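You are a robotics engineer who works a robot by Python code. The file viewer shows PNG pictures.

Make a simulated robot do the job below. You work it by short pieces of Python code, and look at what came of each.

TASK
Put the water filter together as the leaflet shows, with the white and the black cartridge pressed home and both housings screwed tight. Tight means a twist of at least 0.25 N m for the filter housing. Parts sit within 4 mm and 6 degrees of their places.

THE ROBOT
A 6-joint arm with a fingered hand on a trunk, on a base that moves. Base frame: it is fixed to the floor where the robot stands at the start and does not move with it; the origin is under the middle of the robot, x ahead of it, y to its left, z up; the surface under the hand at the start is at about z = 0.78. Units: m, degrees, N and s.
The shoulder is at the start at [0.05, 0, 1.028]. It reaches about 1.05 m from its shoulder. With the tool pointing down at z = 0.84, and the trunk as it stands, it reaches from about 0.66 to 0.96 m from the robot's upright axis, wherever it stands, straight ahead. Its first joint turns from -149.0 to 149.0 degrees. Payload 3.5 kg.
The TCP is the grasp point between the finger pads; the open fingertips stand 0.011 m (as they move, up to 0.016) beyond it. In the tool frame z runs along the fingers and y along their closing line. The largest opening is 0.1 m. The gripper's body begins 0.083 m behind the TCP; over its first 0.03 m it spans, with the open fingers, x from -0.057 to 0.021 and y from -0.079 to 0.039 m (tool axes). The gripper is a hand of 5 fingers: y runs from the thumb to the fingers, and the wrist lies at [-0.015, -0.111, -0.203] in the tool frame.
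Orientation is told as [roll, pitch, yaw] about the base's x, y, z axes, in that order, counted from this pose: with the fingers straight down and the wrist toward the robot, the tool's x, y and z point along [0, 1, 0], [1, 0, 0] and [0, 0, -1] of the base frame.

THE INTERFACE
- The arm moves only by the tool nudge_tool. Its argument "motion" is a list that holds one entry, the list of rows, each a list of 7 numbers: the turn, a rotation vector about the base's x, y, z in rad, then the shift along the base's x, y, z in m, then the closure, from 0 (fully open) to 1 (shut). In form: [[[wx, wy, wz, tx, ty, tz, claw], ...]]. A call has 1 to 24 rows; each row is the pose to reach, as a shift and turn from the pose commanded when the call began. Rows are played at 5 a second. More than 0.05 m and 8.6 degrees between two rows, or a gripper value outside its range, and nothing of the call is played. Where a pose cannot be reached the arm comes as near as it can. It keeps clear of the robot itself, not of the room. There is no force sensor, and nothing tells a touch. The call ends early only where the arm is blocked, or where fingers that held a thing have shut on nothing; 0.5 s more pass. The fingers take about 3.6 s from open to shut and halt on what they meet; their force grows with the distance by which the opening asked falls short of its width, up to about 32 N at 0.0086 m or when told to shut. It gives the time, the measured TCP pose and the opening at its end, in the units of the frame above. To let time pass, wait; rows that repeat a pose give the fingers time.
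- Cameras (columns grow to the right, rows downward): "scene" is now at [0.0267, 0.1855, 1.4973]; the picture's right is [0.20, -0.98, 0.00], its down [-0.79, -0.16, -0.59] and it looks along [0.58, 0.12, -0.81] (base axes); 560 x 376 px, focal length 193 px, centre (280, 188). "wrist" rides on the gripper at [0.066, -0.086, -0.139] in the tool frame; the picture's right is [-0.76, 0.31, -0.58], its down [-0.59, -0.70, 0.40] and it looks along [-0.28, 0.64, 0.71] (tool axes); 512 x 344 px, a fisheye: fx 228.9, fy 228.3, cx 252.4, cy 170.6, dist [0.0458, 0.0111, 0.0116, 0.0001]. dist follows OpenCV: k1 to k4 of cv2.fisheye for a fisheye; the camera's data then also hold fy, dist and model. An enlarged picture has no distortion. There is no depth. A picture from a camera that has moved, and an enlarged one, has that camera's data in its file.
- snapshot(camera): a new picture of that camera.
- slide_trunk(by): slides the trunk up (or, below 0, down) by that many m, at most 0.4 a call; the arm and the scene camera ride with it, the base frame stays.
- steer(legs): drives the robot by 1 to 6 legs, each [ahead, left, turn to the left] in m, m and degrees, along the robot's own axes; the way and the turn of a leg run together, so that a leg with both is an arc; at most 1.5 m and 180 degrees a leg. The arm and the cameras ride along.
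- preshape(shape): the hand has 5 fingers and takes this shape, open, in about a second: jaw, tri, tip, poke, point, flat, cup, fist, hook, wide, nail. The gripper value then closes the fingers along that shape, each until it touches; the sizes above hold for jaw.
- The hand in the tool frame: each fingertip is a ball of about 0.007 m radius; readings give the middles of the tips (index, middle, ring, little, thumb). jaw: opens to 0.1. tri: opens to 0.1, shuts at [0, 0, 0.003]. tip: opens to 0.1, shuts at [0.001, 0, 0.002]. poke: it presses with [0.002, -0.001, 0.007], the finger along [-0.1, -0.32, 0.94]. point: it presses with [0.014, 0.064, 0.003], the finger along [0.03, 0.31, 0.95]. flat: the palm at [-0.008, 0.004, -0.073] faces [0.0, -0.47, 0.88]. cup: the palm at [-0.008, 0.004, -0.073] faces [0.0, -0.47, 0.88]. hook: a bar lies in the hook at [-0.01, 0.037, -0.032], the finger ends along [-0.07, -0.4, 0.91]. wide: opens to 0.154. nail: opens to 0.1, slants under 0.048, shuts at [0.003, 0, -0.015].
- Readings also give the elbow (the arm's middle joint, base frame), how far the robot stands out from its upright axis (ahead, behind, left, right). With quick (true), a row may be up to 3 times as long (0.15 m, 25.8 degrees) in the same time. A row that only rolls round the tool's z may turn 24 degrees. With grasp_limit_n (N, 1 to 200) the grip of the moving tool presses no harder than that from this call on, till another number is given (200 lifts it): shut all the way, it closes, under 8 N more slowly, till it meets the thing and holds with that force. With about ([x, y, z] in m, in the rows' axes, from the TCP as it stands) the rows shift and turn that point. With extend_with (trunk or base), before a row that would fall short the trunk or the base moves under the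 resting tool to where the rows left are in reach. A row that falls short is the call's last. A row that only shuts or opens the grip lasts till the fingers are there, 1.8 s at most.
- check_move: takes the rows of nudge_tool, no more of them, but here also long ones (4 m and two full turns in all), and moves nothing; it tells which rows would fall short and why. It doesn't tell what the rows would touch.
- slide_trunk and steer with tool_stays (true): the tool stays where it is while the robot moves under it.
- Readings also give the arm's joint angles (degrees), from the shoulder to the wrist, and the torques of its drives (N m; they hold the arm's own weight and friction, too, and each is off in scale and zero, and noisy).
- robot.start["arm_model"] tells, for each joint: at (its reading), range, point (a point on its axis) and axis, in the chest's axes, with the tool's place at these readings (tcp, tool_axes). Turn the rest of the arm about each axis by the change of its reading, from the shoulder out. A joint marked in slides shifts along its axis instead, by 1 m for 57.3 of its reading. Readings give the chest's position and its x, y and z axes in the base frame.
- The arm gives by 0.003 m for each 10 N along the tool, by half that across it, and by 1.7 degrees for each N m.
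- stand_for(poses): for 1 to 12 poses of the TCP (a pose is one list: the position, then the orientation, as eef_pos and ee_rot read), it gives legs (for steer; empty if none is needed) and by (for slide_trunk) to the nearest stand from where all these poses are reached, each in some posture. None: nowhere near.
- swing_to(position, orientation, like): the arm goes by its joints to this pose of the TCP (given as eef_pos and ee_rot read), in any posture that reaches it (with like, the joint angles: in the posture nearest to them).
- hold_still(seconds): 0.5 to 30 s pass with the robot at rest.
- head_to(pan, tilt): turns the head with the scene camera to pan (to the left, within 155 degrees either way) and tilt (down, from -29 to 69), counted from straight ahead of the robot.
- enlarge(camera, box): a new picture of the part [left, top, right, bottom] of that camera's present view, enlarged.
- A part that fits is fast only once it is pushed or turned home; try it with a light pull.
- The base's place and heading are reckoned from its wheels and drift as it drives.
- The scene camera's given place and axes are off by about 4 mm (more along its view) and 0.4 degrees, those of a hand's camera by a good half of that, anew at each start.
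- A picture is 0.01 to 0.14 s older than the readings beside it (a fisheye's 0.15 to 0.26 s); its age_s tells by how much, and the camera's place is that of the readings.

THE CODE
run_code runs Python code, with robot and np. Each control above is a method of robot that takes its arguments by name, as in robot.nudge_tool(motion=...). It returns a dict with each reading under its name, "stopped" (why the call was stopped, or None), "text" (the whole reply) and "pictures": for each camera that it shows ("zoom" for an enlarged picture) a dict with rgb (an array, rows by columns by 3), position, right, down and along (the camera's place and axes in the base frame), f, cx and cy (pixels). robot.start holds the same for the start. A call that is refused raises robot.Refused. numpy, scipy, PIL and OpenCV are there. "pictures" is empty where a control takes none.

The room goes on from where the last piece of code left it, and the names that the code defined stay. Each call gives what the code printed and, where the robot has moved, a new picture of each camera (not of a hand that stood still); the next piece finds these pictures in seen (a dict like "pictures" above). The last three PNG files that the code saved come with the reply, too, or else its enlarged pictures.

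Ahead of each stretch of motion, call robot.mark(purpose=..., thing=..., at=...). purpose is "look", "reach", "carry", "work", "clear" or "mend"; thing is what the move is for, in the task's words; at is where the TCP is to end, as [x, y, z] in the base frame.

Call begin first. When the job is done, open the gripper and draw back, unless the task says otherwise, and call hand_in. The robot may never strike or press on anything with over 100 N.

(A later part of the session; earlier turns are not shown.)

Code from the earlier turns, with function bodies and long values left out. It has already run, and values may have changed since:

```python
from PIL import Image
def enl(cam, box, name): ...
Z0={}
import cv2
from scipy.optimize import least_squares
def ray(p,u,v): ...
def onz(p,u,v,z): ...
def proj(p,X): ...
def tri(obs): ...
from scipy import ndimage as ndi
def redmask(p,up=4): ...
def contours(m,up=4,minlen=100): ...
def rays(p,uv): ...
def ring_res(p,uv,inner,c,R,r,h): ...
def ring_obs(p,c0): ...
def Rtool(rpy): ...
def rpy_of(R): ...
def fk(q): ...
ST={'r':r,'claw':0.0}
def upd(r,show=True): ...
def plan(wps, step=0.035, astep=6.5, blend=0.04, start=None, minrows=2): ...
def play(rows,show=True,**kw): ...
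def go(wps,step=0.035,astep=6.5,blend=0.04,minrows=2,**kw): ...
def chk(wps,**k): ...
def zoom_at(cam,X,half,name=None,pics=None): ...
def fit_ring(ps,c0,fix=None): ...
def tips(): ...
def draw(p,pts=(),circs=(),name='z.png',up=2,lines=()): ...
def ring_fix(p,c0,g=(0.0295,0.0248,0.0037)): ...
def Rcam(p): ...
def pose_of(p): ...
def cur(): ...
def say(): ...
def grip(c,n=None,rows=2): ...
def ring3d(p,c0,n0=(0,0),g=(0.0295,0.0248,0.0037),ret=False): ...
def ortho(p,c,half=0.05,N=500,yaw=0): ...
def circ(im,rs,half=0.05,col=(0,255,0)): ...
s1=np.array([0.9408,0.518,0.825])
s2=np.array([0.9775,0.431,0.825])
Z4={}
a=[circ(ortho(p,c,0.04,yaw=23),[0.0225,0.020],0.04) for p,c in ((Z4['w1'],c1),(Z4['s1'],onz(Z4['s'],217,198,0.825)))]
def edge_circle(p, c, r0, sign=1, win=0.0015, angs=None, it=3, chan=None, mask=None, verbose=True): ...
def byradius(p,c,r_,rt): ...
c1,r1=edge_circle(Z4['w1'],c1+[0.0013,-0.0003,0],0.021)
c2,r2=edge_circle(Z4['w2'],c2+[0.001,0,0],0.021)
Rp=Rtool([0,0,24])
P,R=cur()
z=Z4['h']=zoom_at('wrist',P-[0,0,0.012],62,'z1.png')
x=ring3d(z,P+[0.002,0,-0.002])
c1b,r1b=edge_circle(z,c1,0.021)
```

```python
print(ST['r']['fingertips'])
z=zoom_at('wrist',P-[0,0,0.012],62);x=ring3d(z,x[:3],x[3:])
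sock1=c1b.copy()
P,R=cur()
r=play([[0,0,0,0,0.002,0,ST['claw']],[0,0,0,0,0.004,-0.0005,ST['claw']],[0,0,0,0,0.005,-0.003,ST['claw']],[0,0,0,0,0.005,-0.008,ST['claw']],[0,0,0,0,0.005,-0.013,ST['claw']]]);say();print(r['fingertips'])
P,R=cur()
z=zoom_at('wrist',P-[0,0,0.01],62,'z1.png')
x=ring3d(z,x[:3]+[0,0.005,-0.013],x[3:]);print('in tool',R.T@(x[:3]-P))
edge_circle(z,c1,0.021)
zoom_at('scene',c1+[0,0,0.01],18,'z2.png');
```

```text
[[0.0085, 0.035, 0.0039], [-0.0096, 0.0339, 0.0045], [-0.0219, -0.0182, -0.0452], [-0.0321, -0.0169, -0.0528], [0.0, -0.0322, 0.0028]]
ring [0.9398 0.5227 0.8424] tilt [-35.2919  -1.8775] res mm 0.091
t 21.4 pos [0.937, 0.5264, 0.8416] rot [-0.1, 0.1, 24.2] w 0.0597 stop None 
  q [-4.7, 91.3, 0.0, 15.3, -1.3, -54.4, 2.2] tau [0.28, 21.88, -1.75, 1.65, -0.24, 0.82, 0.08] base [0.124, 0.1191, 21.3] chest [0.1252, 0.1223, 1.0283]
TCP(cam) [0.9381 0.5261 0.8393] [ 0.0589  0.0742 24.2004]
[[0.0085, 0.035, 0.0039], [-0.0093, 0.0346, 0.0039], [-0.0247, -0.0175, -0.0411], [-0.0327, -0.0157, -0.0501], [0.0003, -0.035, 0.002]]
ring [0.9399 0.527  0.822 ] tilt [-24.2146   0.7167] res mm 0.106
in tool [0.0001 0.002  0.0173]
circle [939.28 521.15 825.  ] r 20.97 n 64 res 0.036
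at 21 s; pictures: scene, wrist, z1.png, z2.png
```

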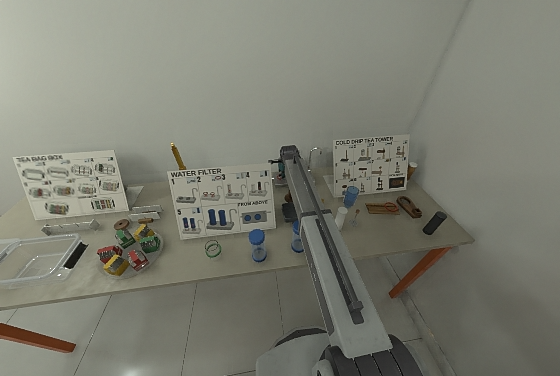

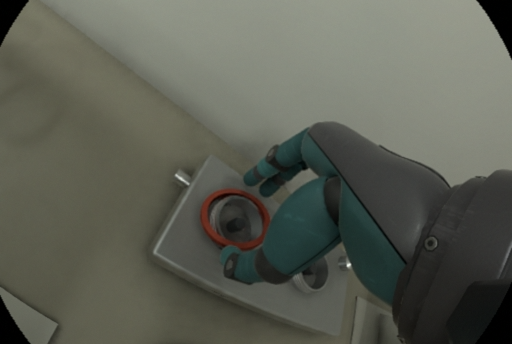

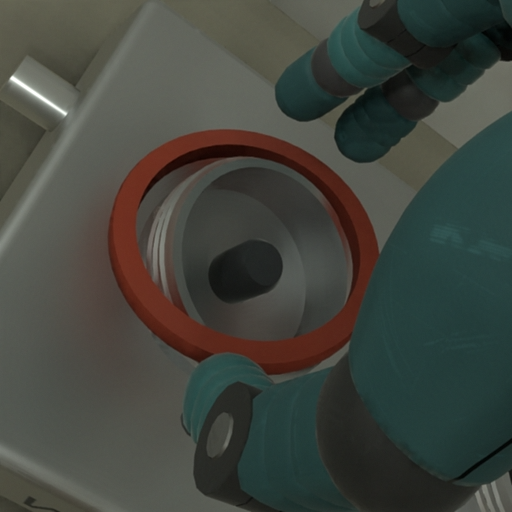

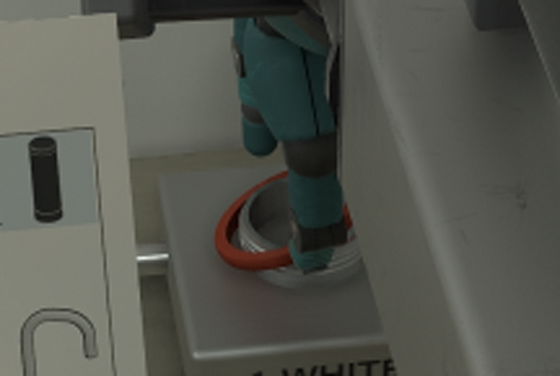

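```python
sock1=np.array([0.9394,0.5210,0.825])
P,R=cur();mid=R@np.array(ST['r']['fingertips'][1]);print(P+mid)
A=np.array([0.9396,0.522,0.8345])-mid;B=np.array([0.9394,0.5025,0.8335])-mid
robot.mark(purpose='mend',thing='first seal ring',at=B.tolist())
r=go([(A,None,None),(B,None,None)],step=0.006,blend=0.004);say();print(tips()[1])
P,R=cur()
z=zoom_at('wrist',sock1-[0,0,0.008],62,'z1.png')
x=ring3d(z,sock1-[0,0,0.01],(-0.1,0))
edge_circle(z,sock1,0.021)
zoom_at('scene',sock1,18,'z2.png');
```

```text
[0.9735 0.5318 0.8354]
t 24.1 pos [0.9042, 0.4976, 0.8383] rot [0.0, 0.0, 24.0] w 0.0598 stop None 
  q [-3.7, 91.1, 0.0, 12.8, -0.7, -54.2, 1.2] tau [1.6, 19.91, -1.65, 1.81, -0.87, 0.73, 0.11] base [0.124, 0.1192, 21.3] chest [0.125, 0.1225, 1.0283]
TCP(cam) [0.9028 0.4984 0.8372] [ 0.0606 -0.0185 24.1002]
[0.939  0.5055 0.8331]
ring [0.934  0.521  0.8204] tilt [ 2.5025 -7.6383] res mm 0.146
circle [937.96 521.46 825.  ] r 21.02 n 60 res 0.045
at 24 s; pictures: scene, wrist, z1.png, z2.png
```

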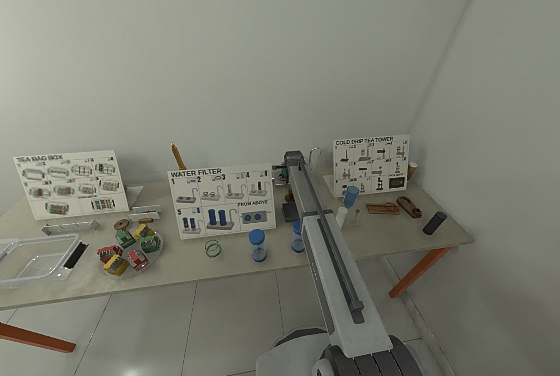

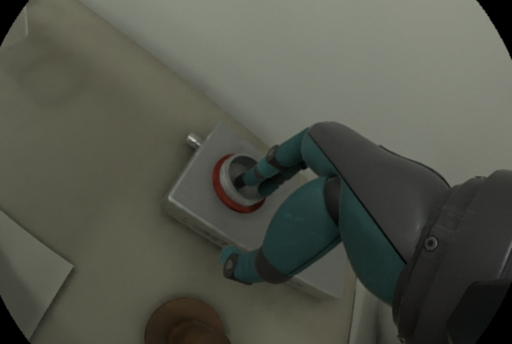

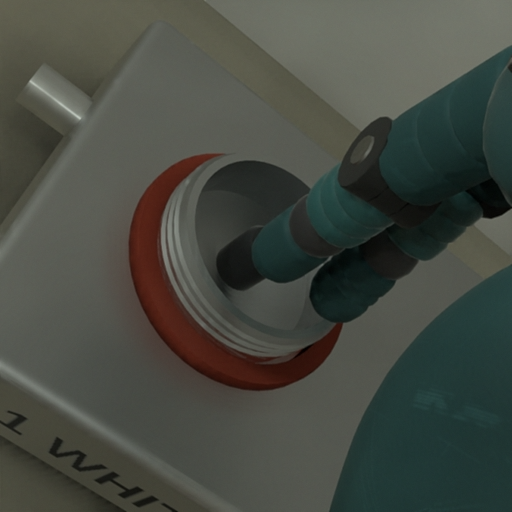

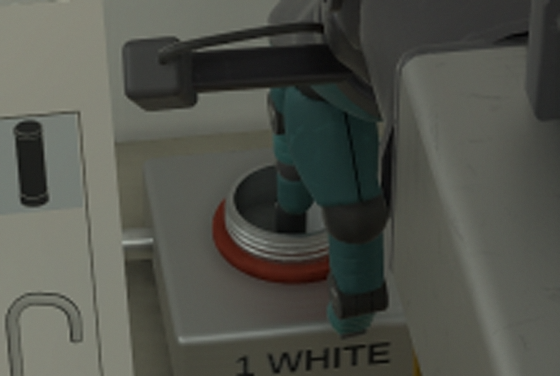

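```python
robot.mark(purpose='clear',thing='first seal ring',at=[0.897,0.495,0.96])
r=go([([0.897,0.495,0.96],None,0.36)]);say()
z=Z4['seat1']=zoom_at('wrist',sock1-[0,0,0.008],40)
c,_=edge_circle(z,sock1,0.021)
draw(z,[],[(c-[0,0,0.016],0.0295)],'z1.png',up=1)
z=Z4['w2b']=zoom_at('wrist',c2,36);sock2,_=edge_circle(z,c2,0.021)
ringR=np.array([0.886,-0.058,0.795])
robot.mark(purpose='reach',thing='second seal ring',at=[0.886,-0.058,0.796])
Rr=Rtool([0,0,14.4])
r=go([([0.87,0.44,0.99],Rtool([0,0,23]),0.34),([0.825,0.22,1.0],Rtool([0,0,19]),0.28),([0.87,-0.02,0.96],Rr,0.26),([0.886,-0.058,0.86],Rr,0.26)],step=0.04);say()
z=Z4['rR']=zoom_at('wrist',ringR,55,'z2.png');x=ring3d(z,ringR);print(ring_fix(z,ringR))
```

```text
t 25.7 pos [0.8959, 0.4932, 0.961] rot [0.0, 0.0, 23.8] w 0.0624 stop None 
  q [-3.7, 101.2, 0.0, 13.1, -0.9, -64.2, 1.4] tau [0.1, 20.21, -0.87, 6.72, -0.24, 0.83, 0.05] base [0.124, 0.1191, 21.3] chest [0.1251, 0.1223, 1.0283]
TCP(cam) [0.8972 0.494  0.9607] [ 0.0934 -0.0468 23.7869]
circle [939.42 521.9  825.  ] r 21.09 n 120 res 0.032
circle [978.89 435.98 825.  ] r 21.03 n 83 res 0.03
t 30.2 pos [0.8869, -0.057, 0.8602] rot [-0.3, -0.1, 14.5] w 0.0727 stop None 
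  q [42.6, 93.2, 0.0, 10.1, 23.0, -63.5, -40.6] tau [-0.44, 18.82, -1.01, 2.64, 0.18, 0.62, 0.14] base [0.124, 0.1191, 21.3] chest [0.1249, 0.1214, 1.0265]
TCP(cam) [ 0.8873 -0.0567  0.8608] [-0.0723 -0.1175 14.34  ]
ring [ 0.8871 -0.058   0.7968] tilt [0.1223 0.7761] res mm 0.085
(array([ 0.8874, -0.0581,  0.7962]), np.float64(8.797163167661645e-05))
at 30 s; pictures: scene, wrist, z1.png, z2.png
```

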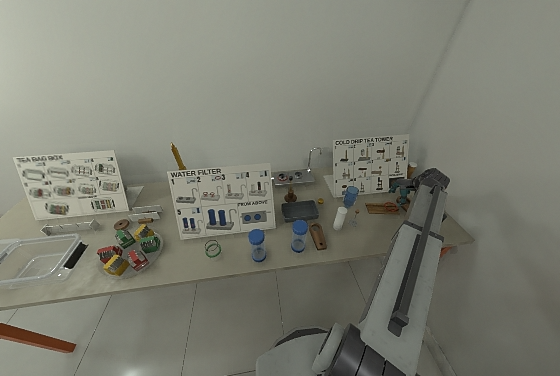

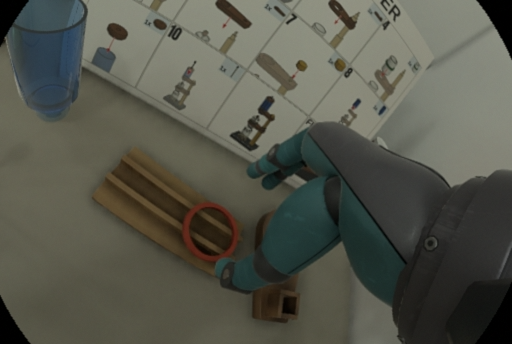

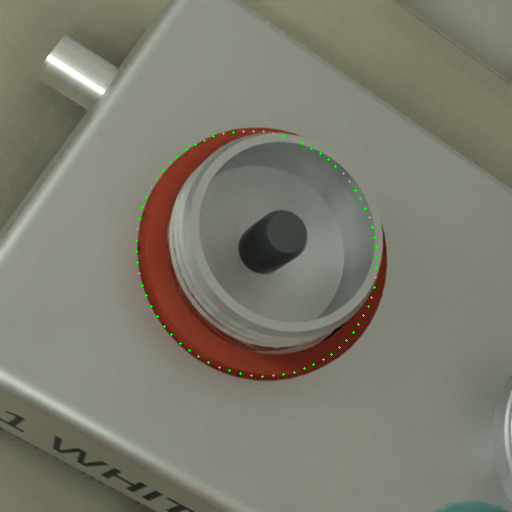

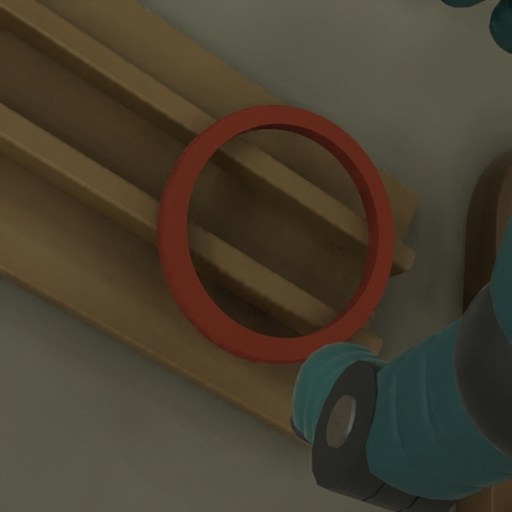

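```python
# scene pictures of the parts while the arm is out of the way
Z5={}
for n,X,h in (('h1',[0.462,0.483,0.85],30),('h2',[0.553,0.343,0.85],30),('white',[0.70,0.187,0.84],26),('base',[0.97,0.45,0.86],40),('leaf',[0.66,0.48,0.93],60)):
    Z5[n]=zoom_at('scene',X,h)
ringR=np.array([0.8873,-0.058,0.7955])
r=go([([0.8865,-0.0578,0.7968],Rr,None)],step=0.02);say()
z=zoom_at('wrist',ringR,62);x=ring3d(z,ringR);P,R=cur();d=R.T@(x[:3]-P);print('in tool',d)
if abs(d[0])<0.002 and abs(d[1])<0.003 and -0.001<d[2]<0.0035:
    grip(0.49,rows=1)
    z=zoom_at('wrist',ringR,62,'z1.png')
    Image.fromarray(circ(ortho(z,x[:3]+[0,0,0.002],yaw=14.4),[0.0295,0.0248])).save('z2.png')
```

```text
t 31.7 pos [0.8852, -0.0578, 0.7972] rot [-0.2, -0.1, 14.5] w 0.0727 stop None 
  q [42.8, 87.6, 0.0, 10.1, 24.3, -58.5, -43.4] tau [-0.14, 18.61, -1.02, -0.49, 0.18, 0.59, 0.09] base [0.124, 0.1191, 21.3] chest [0.1249, 0.1214, 1.0265]
TCP(cam) [ 0.885 -0.058  0.795] [-0.0274 -0.0992 14.43  ]
ring [ 0.8849 -0.0579  0.7937] tilt [-0.0255  0.9637] res mm 0.116
in tool [ 0.0001 -0.0001  0.0013]
t 33.4 pos [0.8853, -0.0577, 0.7975] rot [-0.3, -0.1, 14.5] w 0.046 stop None 
  q [42.7, 87.6, 0.0, 10.1, 24.3, -58.5, -43.3] tau [-0.33, 18.41, -1.81, 0.48, 0.31, 0.57, -0.03] base [0.124, 0.1191, 21.3] chest [0.1249, 0.1214, 1.0265]
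[[0.0076, 0.0301, 0.0035], [-0.0097, 0.0282, 0.0028], [-0.0234, -0.0175, -0.0466], [-0.0308, -0.0175, -0.0557], [0.0003, -0.0282, 0.0019]]
at 33 s; pictures: scene, wrist, z1.png, z2.png
```

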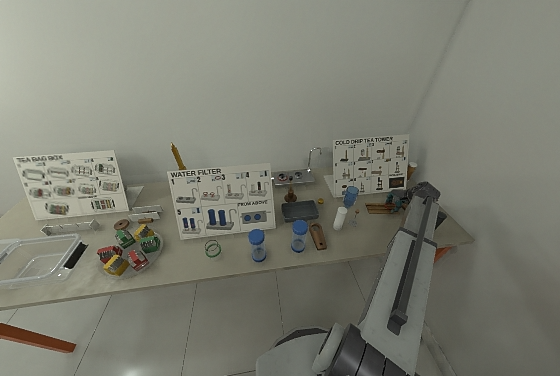

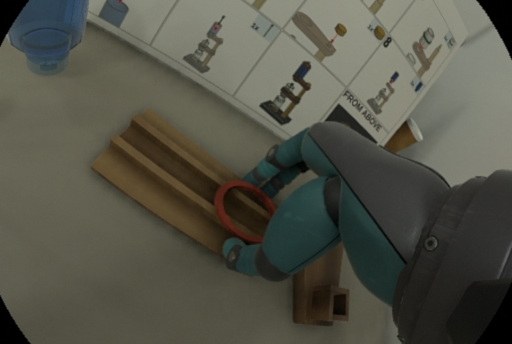

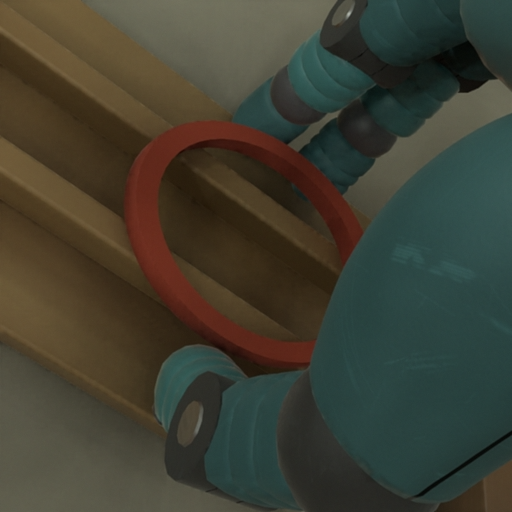

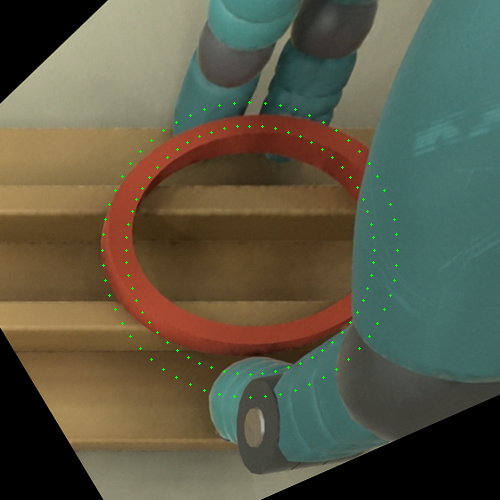

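```python
draw(Z5['base'],name='z1.png')
print(onz(Z4['w'],483,323,0.820),onz(Z4['w'],475,330,0.807))
draw(Z5['leaf'],name='z2.png')
```

```text
[1.0367 0.3908 0.82  ] [1.0407 0.3884 0.807 ]
at 33 s; pictures: z1.png, z2.png
```

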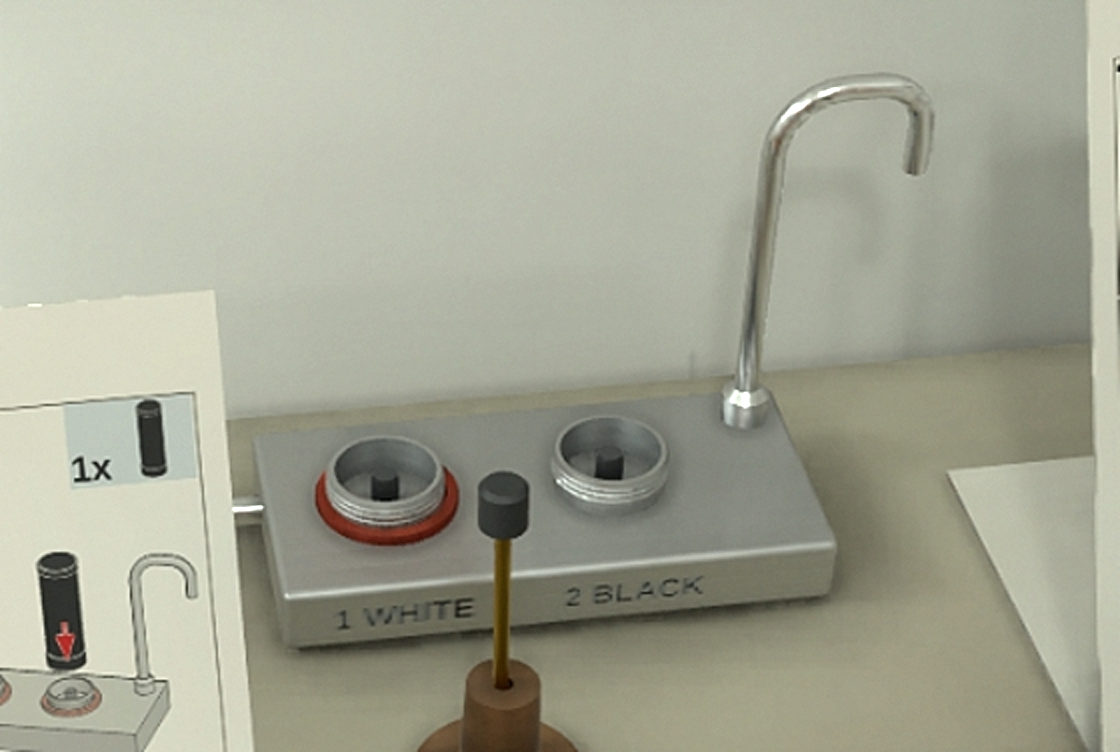

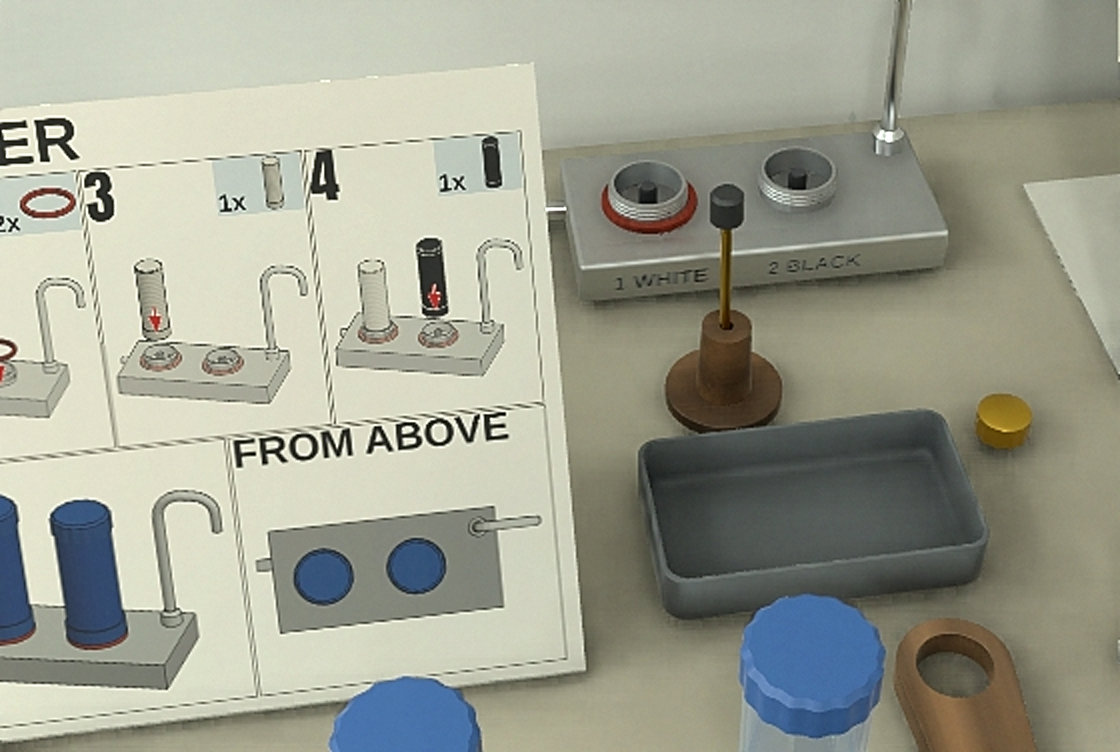

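```python
sock2=np.array([0.9789,0.4355,0.825])
robot.mark(purpose='carry',thing='second seal ring',at=[0.978,0.435,0.82])
P,R=cur();R2=Rtool([0,0,45])
r=go([(P+[0,0,0.03],None,None)],step=0.012)
P,R=cur();z=zoom_at('wrist',P,62,'z3.png')
m=redmask(z);ys,xs=np.nonzero(m);print(xs.mean()/4,ys.mean()/4,m.sum()/16)
if abs(xs.min()/4-125)<20:
    r=go([([0.875,-0.04,0.96],Rtool([0,0,16]),None),([0.825,0.22,1.01],Rtool([0,0,30]),None),([0.92,0.425,1.0],R2,None),([0.974,0.436,0.94],R2,None),([0.978,0.435,0.862],R2,None)],step=0.035);say();print(r['fingertips'])
    P,R=cur()
    z=zoom_at('wrist',P-[0,0,0.015],62,'z1.png');edge_circle(z,sock2,0.021)
    zoom_at('scene',sock2+[0,0,0.06],36,'z2.png')
```

```text
t 34.8 pos [0.8843, -0.0604, 0.8264] rot [-0.3, -0.1, 14.5] w 0.0371 stop None 
  q [42.8, 90.1, 0.0, 10.0, 23.7, -60.8, -42.2] tau [-0.61, 19.76, -1.17, 1.28, 0.15, 0.53, 0.09] base [0.124, 0.1191, 21.3] chest [0.1249, 0.1214, 1.0265]
222.67530779205154 224.51095040125477 14026.3125
t 38.0 pos [0.832, 0.2244, 1.0095] rot [-0.2, 0.2, 30.5] w 0.0367 stop None 
  q [19.7, 107.9, 0.0, 7.0, 17.3, -75.3, -28.4] tau [0.25, 16.34, -1.48, 9.25, 0.15, 0.71, 0.12] base [0.124, 0.1191, 21.3] chest [0.1249, 0.1213, 1.0273]
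t 41.4 pos [0.9786, 0.433, 0.8643] rot [-0.1, 0.1, 45.4] w 0.0367 stop None 
  q [6.0, 93.0, 0.0, 16.5, 19.9, -61.4, -34.6] tau [-0.22, 21.83, -0.76, 2.56, 0.28, 0.67, 0.14] base [0.124, 0.1191, 21.3] chest [0.1252, 0.1218, 1.0273]
TCP(cam) [0.9788 0.4328 0.8631] [-0.0564  0.1462 45.3382]
[[0.0075, 0.0283, 0.0045], [-0.009, 0.0245, 0.004], [-0.0241, -0.0172, -0.0433], [-0.0326, -0.0159, -0.0498], [-0.0003, -0.0277, 0.0039]]
circle [978.15 434.66 825.  ] r 21.09 n 88 res 0.052
at 41 s; pictures: scene, wrist, z3.png, z1.png, z2.png
```

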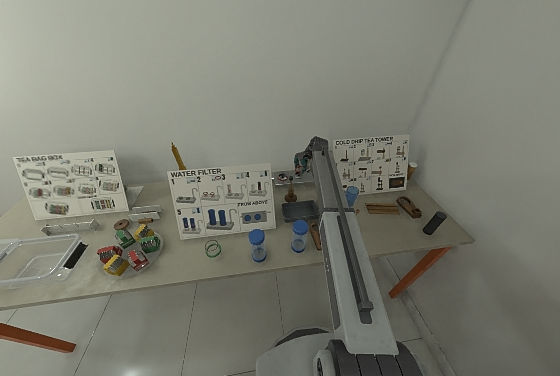

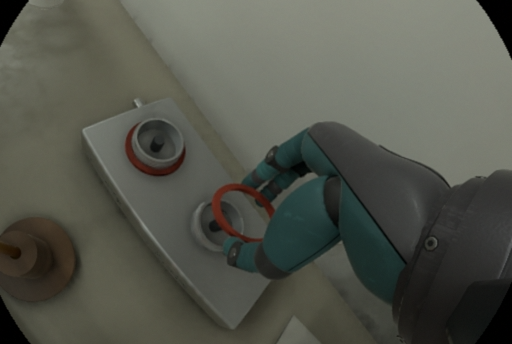

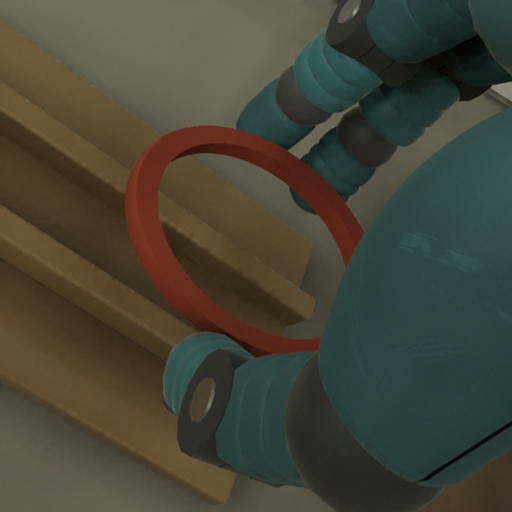

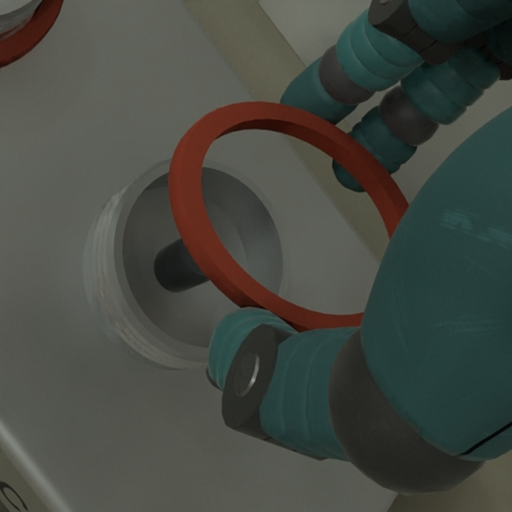

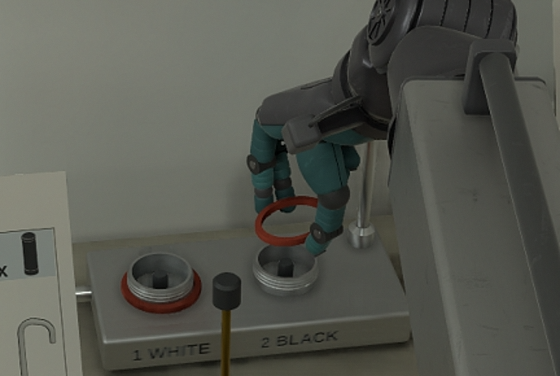

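```python
sock2=np.array([0.9784,0.4349,0.825])
r=go([([0.9778,0.4345,0.8385],R2,None)],step=0.01);say()
r=grip(0.447,rows=1);say()
P,R=cur()
z=zoom_at('wrist',P-[0,0,0.006],62,'z1.png');c,_=edge_circle(z,sock2,0.021)
x=ring3d(z,P);print('in tool',R.T@(x[:3]-P),'off',x[:3]-c)
zoom_at('scene',sock2+[0,0,0.02],22,'z2.png');
```

```text
t 42.5 pos [0.9789, 0.4361, 0.8395] rot [-0.1, 0.1, 44.8] w 0.0367 stop None 
  q [5.7, 91.1, 0.0, 16.5, 19.8, -59.5, -34.4] tau [0.41, 22.6, -1.52, 1.04, 0.25, 0.72, 0.04] base [0.124, 0.1191, 21.3] chest [0.1253, 0.1218, 1.0273]
TCP(cam) [0.9784 0.4363 0.8385] [-0.0245  0.2136 44.6926]
t 43.9 pos [0.9786, 0.4364, 0.8397] rot [-0.1, 0.0, 44.8] w 0.0559 stop None 
  q [5.6, 91.1, 0.0, 16.4, 19.7, -59.4, -34.4] tau [0.26, 22.64, -1.19, 1.39, 0.19, 0.68, 0.15] base [0.124, 0.1191, 21.3] chest [0.1252, 0.1218, 1.0273]
[[0.0073, 0.0352, 0.0046], [-0.0092, 0.0354, 0.0037], [-0.0232, -0.0163, -0.0406], [-0.0331, -0.0159, -0.0494], [0.0001, -0.0355, 0.0036]]
TCP(cam) [0.9781 0.4366 0.8387] [-0.0433  0.193  44.6929]
circle [979.44 435.96 825.  ] r 21.07 n 89 res 0.031
ring [0.98   0.4377 0.8197] tilt [ -4.7933 -12.6573] res mm 0.488
in tool [-0.0005  0.0022  0.019 ] off [ 0.0006  0.0017 -0.0053]
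at 44 s; pictures: scene, wrist, z1.png, z2.png
```

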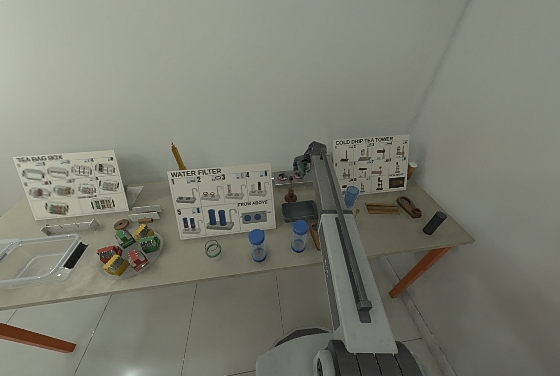

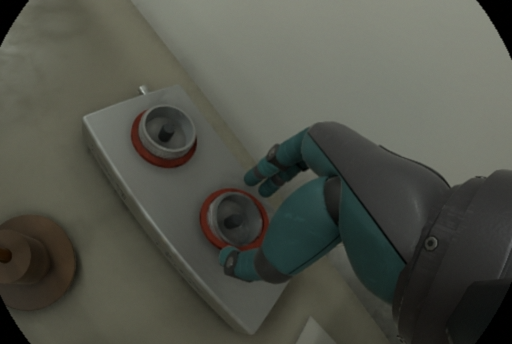

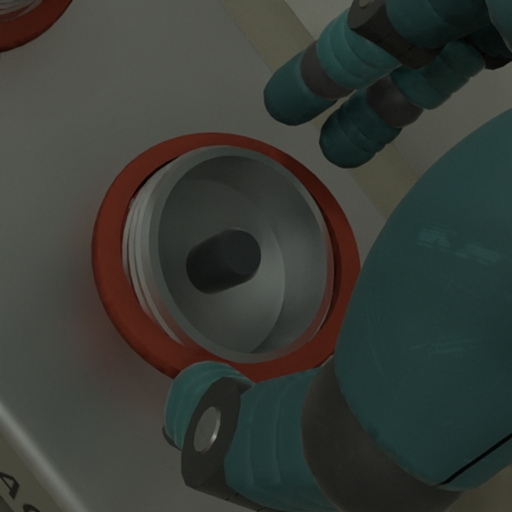

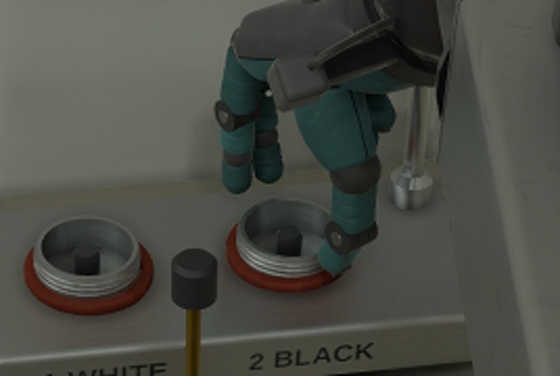

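```python
z=zoom_at('wrist',sock2-[0,0,0.008],55);c,_=edge_circle(z,sock2,0.021)
draw(z,[],[(c-[0,0,0.016],0.0295)],'z1.png',up=1)
white=np.array([0.700,0.188,0.895])
Rw=Rtool([0,0,60])
robot.mark(purpose='reach',thing='white cartridge',at=[0.700,0.188,0.877])
W=[([0.974,0.438,0.95],None,0.43),([0.91,0.40,1.0],Rtool([0,0,49]),0.42),([0.74,0.225,0.99],Rw,0.38),([0.700,0.188,0.94],Rw,0.38)]
chk(W)
```

```text
circle [979.46 435.96 825.  ] r 21.09 n 88 res 0.028
every row is in reach
fingertips at the last pose, as now bent (base frame): [[0.71, 0.222, 0.936], [0.725, 0.214, 0.936], [0.711, 0.162, 0.981], [0.72, 0.158, 0.989], [0.682, 0.157, 0.937]]
at 44 s; pictures: scene, wrist, z1.png
```

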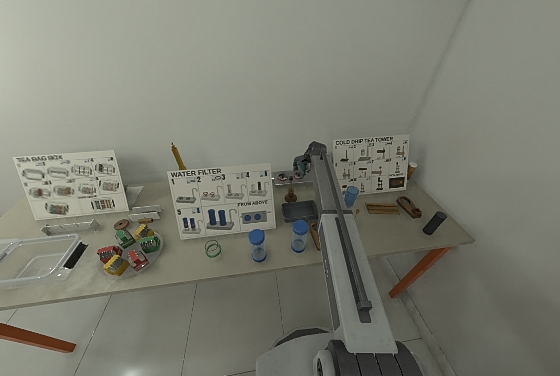

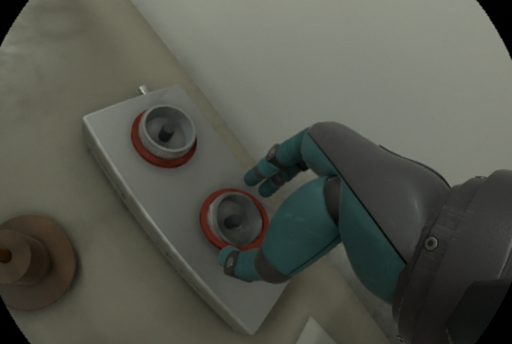

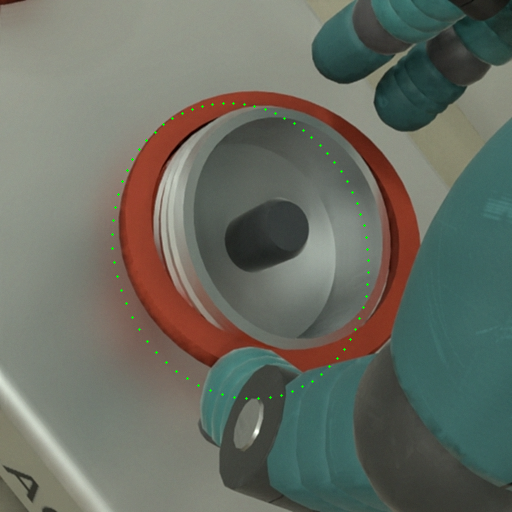

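```python
robot.mark(purpose='clear',thing='second seal ring',at=[0.974,0.438,0.95])
r=go(W[:1])
z=zoom_at('wrist',sock2-[0,0,0.008],42);c,_=edge_circle(z,sock2,0.021)
draw(z,[],[(c-[0,0,0.016],0.0295)],'z1.png',up=1)
z=zoom_at('wrist',sock1-[0,0,0.008],42);c,_=edge_circle(z,sock1,0.021)
zoom_at('scene',(sock1+sock2)/2,24,'z2.png');
```

```text
t 45.3 pos [0.9737, 0.4381, 0.9499] rot [-0.1, 0.1, 44.8] w 0.0573 stop None 
  q [5.4, 99.3, 0.0, 16.8, 18.2, -67.1, -31.2] tau [-0.29, 21.77, -1.34, 5.61, 0.19, 0.49, 0.08] base [0.124, 0.1191, 21.3] chest [0.1252, 0.1218, 1.0273]
circle [978.73 434.55 825.  ] r 22.17 n 63 res 0.188
circle [939.39 521.28 825.  ] r 22.06 n 53 res 0.217
at 45 s; pictures: scene, wrist, z1.png, z2.png
```

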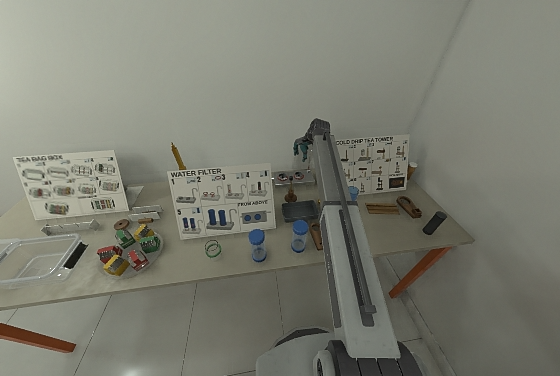

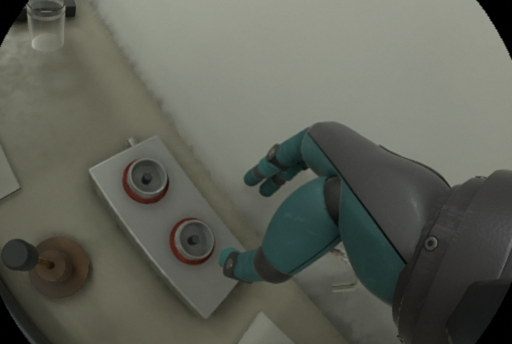

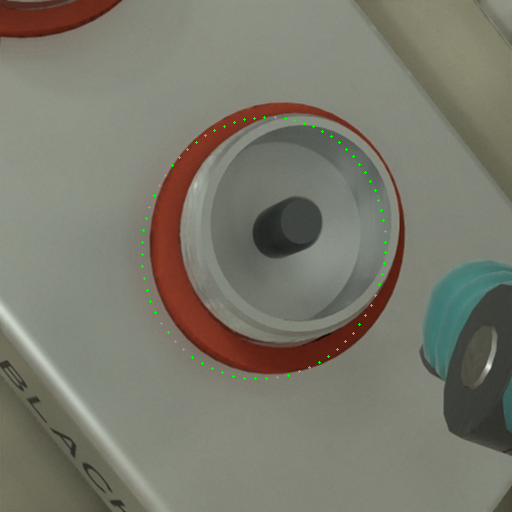

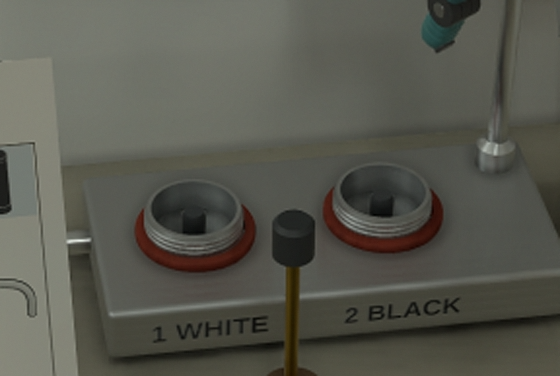

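```python
import time
say()
a=[]
for s_ in (sock1,sock2):
    z=zoom_at('wrist',s_-[0,0,0.008],42);c,_=edge_circle(z,s_,0.021)
    edge_circle(z,c-[0,0,0.016],0.030,sign=-1,win=0.003,chan=lambda a:a[...,0]-a[...,1],mask=(z['rgb'][...,2].astype(int)-z['rgb'][...,0])>15,angs=np.arange(70,290,3))
    a.append(circ(ortho(z,c-[0,0,0.016],0.04,yaw=24),[0.0295],0.04))
for s_ in (sock1,sock2):
    z=zoom_at('scene',s_,16);c,_=edge_circle(z,s_-[0,0.004,0],0.021,win=0.002)
    edge_circle(z,c-[0,0,0.016],0.030,sign=-1,win=0.003,chan=lambda a:a[...,0]-a[...,1],mask=(z['rgb'][...,2].astype(int)-z['rgb'][...,0])>15,angs=np.arange(80,310,3))
    a.append(circ(ortho(z,c-[0,0,0.016],0.04,yaw=24),[0.0295],0.04))
Image.fromarray(np.vstack([np.hstack(a[:2]),np.hstack(a[2:])])).save('z1.png')
```

```text
TCP(cam) [0.9724 0.4385 0.9483] [-0.0222  0.2357 44.8631]
circle [939.58 521.34 825.  ] r 22.18 n 55 res 0.162
circle [941.02 524.36 809.  ] r 31.24 n 68 res 0.107
circle [978.8  434.52 825.  ] r 22.17 n 61 res 0.19
circle [982.33 435.73 809.  ] r 30.92 n 74 res 0.078
circle [939.3  517.12 825.  ] r 21.05 n 111 res 0.093
circle [939.84 516.45 809.  ] r 29.77 n 70 res 0.164
circle [978.97 430.9  825.  ] r 21.06 n 114 res 0.132
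circle [980.1  430.19 809.  ] r 29.75 n 70 res 0.162
at 45 s; pictures: z1.png
```

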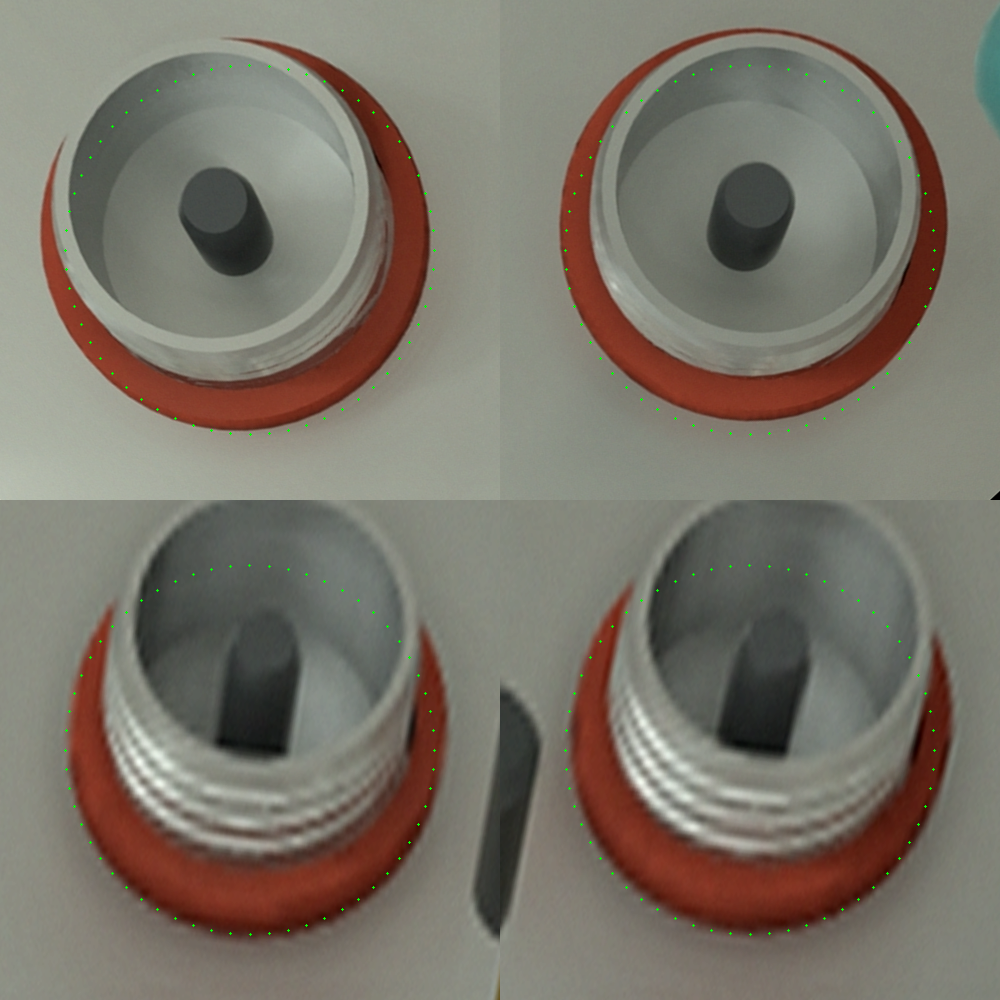

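```python
def go(wps,step=0.035,astep=6.5,blend=0.04,minrows=2,settle=True,**kw):
    rows=plan(wps,step,astep,blend,minrows=minrows)
    if settle:
        m=rows[-1]+0.06*(rows[-2]-rows[-1]);m[6]=rows[-1,6];rows=np.vstack([rows[:-1],m,rows[-1]])
    return play(rows,**kw)
robot.mark(purpose='reach',thing='white cartridge',at=[0.700,0.188,0.877])
r=go(W[1:],step=0.04);say();print(r['fingertips'])
Z6={}
z=Z6['w']=zoom_at('wrist',white-[0,0,0.03],60,'z1.png')
wt,wr=edge_circle(z,white,0.0175,sign=-1,win=0.006,it=5)
zs=Z6['s']=zoom_at('scene',white-[0,0,0.03],32,'z2.png')
edge_circle(zs,white-[0,0.004,0],0.0175,sign=-1,win=0.006,it=5);
edge_circle(Z0['wl'],onz(Z0['wl'],217,286,0.895),0.0175,sign=-1,win=0.003,it=5);
```

```text
t 48.8 pos [0.7017, 0.1883, 0.9435] rot [0.1, -0.3, 60.1] w 0.0607 stop None 
  q [27.9, 103.4, 0.0, 1.4, 33.8, -87.4, -63.3] tau [-0.13, 13.73, -1.56, 8.44, 0.46, 0.34, 0.07] base [0.124, 0.1191, 21.3] chest [0.1247, 0.1212, 1.0273]
TCP(cam) [0.702  0.1871 0.9426] [ 0.234  -0.0976 60.1141]
[[0.0092, 0.0381, 0.0041], [-0.0086, 0.0374, 0.0045], [-0.0232, -0.0163, -0.0406], [-0.0331, -0.0159, -0.0494], [-0.0003, -0.0388, 0.0021]]
circle [699.97 188.54 895.  ] r 19.78 n 117 res 0.052
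circle [699.57 184.54 895.  ] r 19.82 n 115 res 0.13
circle [700.43 184.84 895.  ] r 19.78 n 119 res 0.125
at 49 s; pictures: scene, wrist, z1.png, z2.png
```

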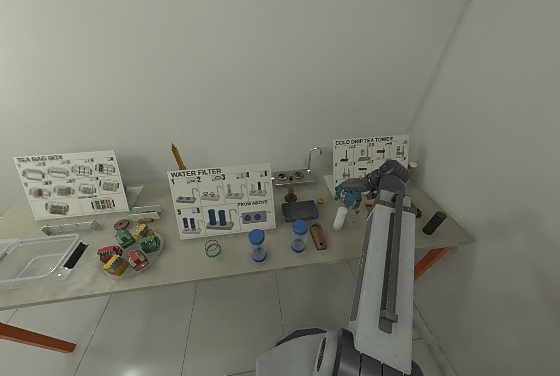

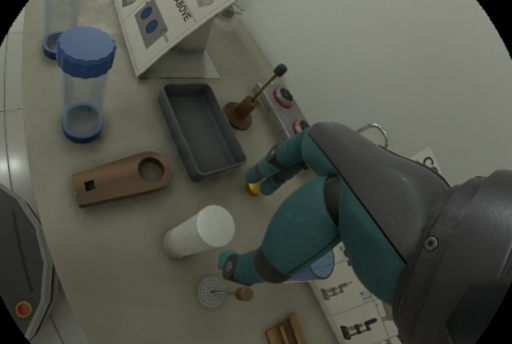

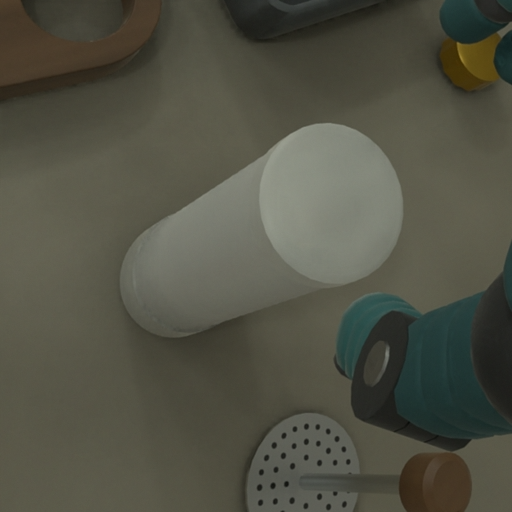

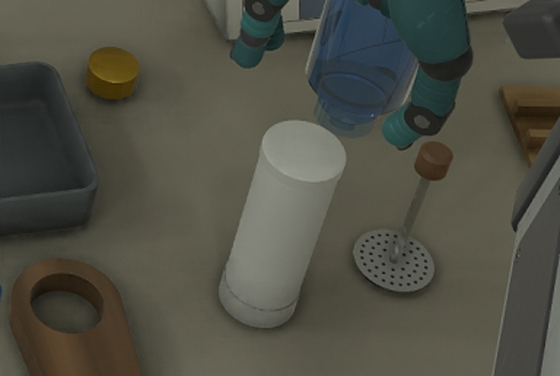

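```python
nomask=lambda z:(z['rgb'][...,2].astype(int)-z['rgb'][...,0])>15
def away(z,c):
    d=z['position']-c;return np.degrees(np.arctan2(d[1],d[0]))
a0=away(z,wt);edge_circle(z,np.r_[wt[:2],0.78],0.020,sign=-1,win=0.003,angs=a0+np.arange(-88,89,2),mask=nomask(z))
a0=away(zs,wt);edge_circle(zs,np.r_[wt[:2]-[0,0.004],0.78],0.020,sign=-1,win=0.003,angs=a0+np.arange(-88,89,2),mask=nomask(zs))
Z6['h2']=zoom_at('wrist',[0.553,0.343,0.87],65)
r=go([([0.7003,0.1882,0.878],Rw,None)],step=0.02);say()
z=zoom_at('wrist',white-[0,0,0.03],70);c,_=edge_circle(z,wt,0.0198,sign=-1,win=0.003,mask=nomask(z));P,R=cur();d=R.T@(c-P);print(d)
if np.hypot(*d[:2])<0.0025:
    r=grip(1.0,25,rows=1);say()
Z6['g']=zoom_at('wrist',white-[0,0,0.03],70,'z1.png');Z6['gs']=zoom_at('scene',white-[0,0,0.04],32,'z2.png')
```

```text
circle [699.31 188.14 780.  ] r 19.78 n 89 res 0.04
circle [698.07 184.55 780.  ] r 19.82 n 89 res 0.112
t 50.2 pos [0.6998, 0.1909, 0.8768] rot [0.2, -0.3, 60.1] w 0.0607 stop None 
  q [27.8, 96.0, 0.0, 0.7, 34.2, -81.2, -67.4] tau [0.15, 14.32, -0.67, 4.7, 0.51, 0.39, 0.06] base [0.124, 0.1191, 21.3] chest [0.1247, 0.1212, 1.0273]
TCP(cam) [0.6993 0.1896 0.8758] [ 0.2194 -0.0799 60.0421]
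circle [696.46 188.65 895.  ] r 19.27 n 68 res 0.042
[ 0.0021 -0.0022 -0.0192]
at 50 s; pictures: scene, wrist, z1.png, z2.png
```

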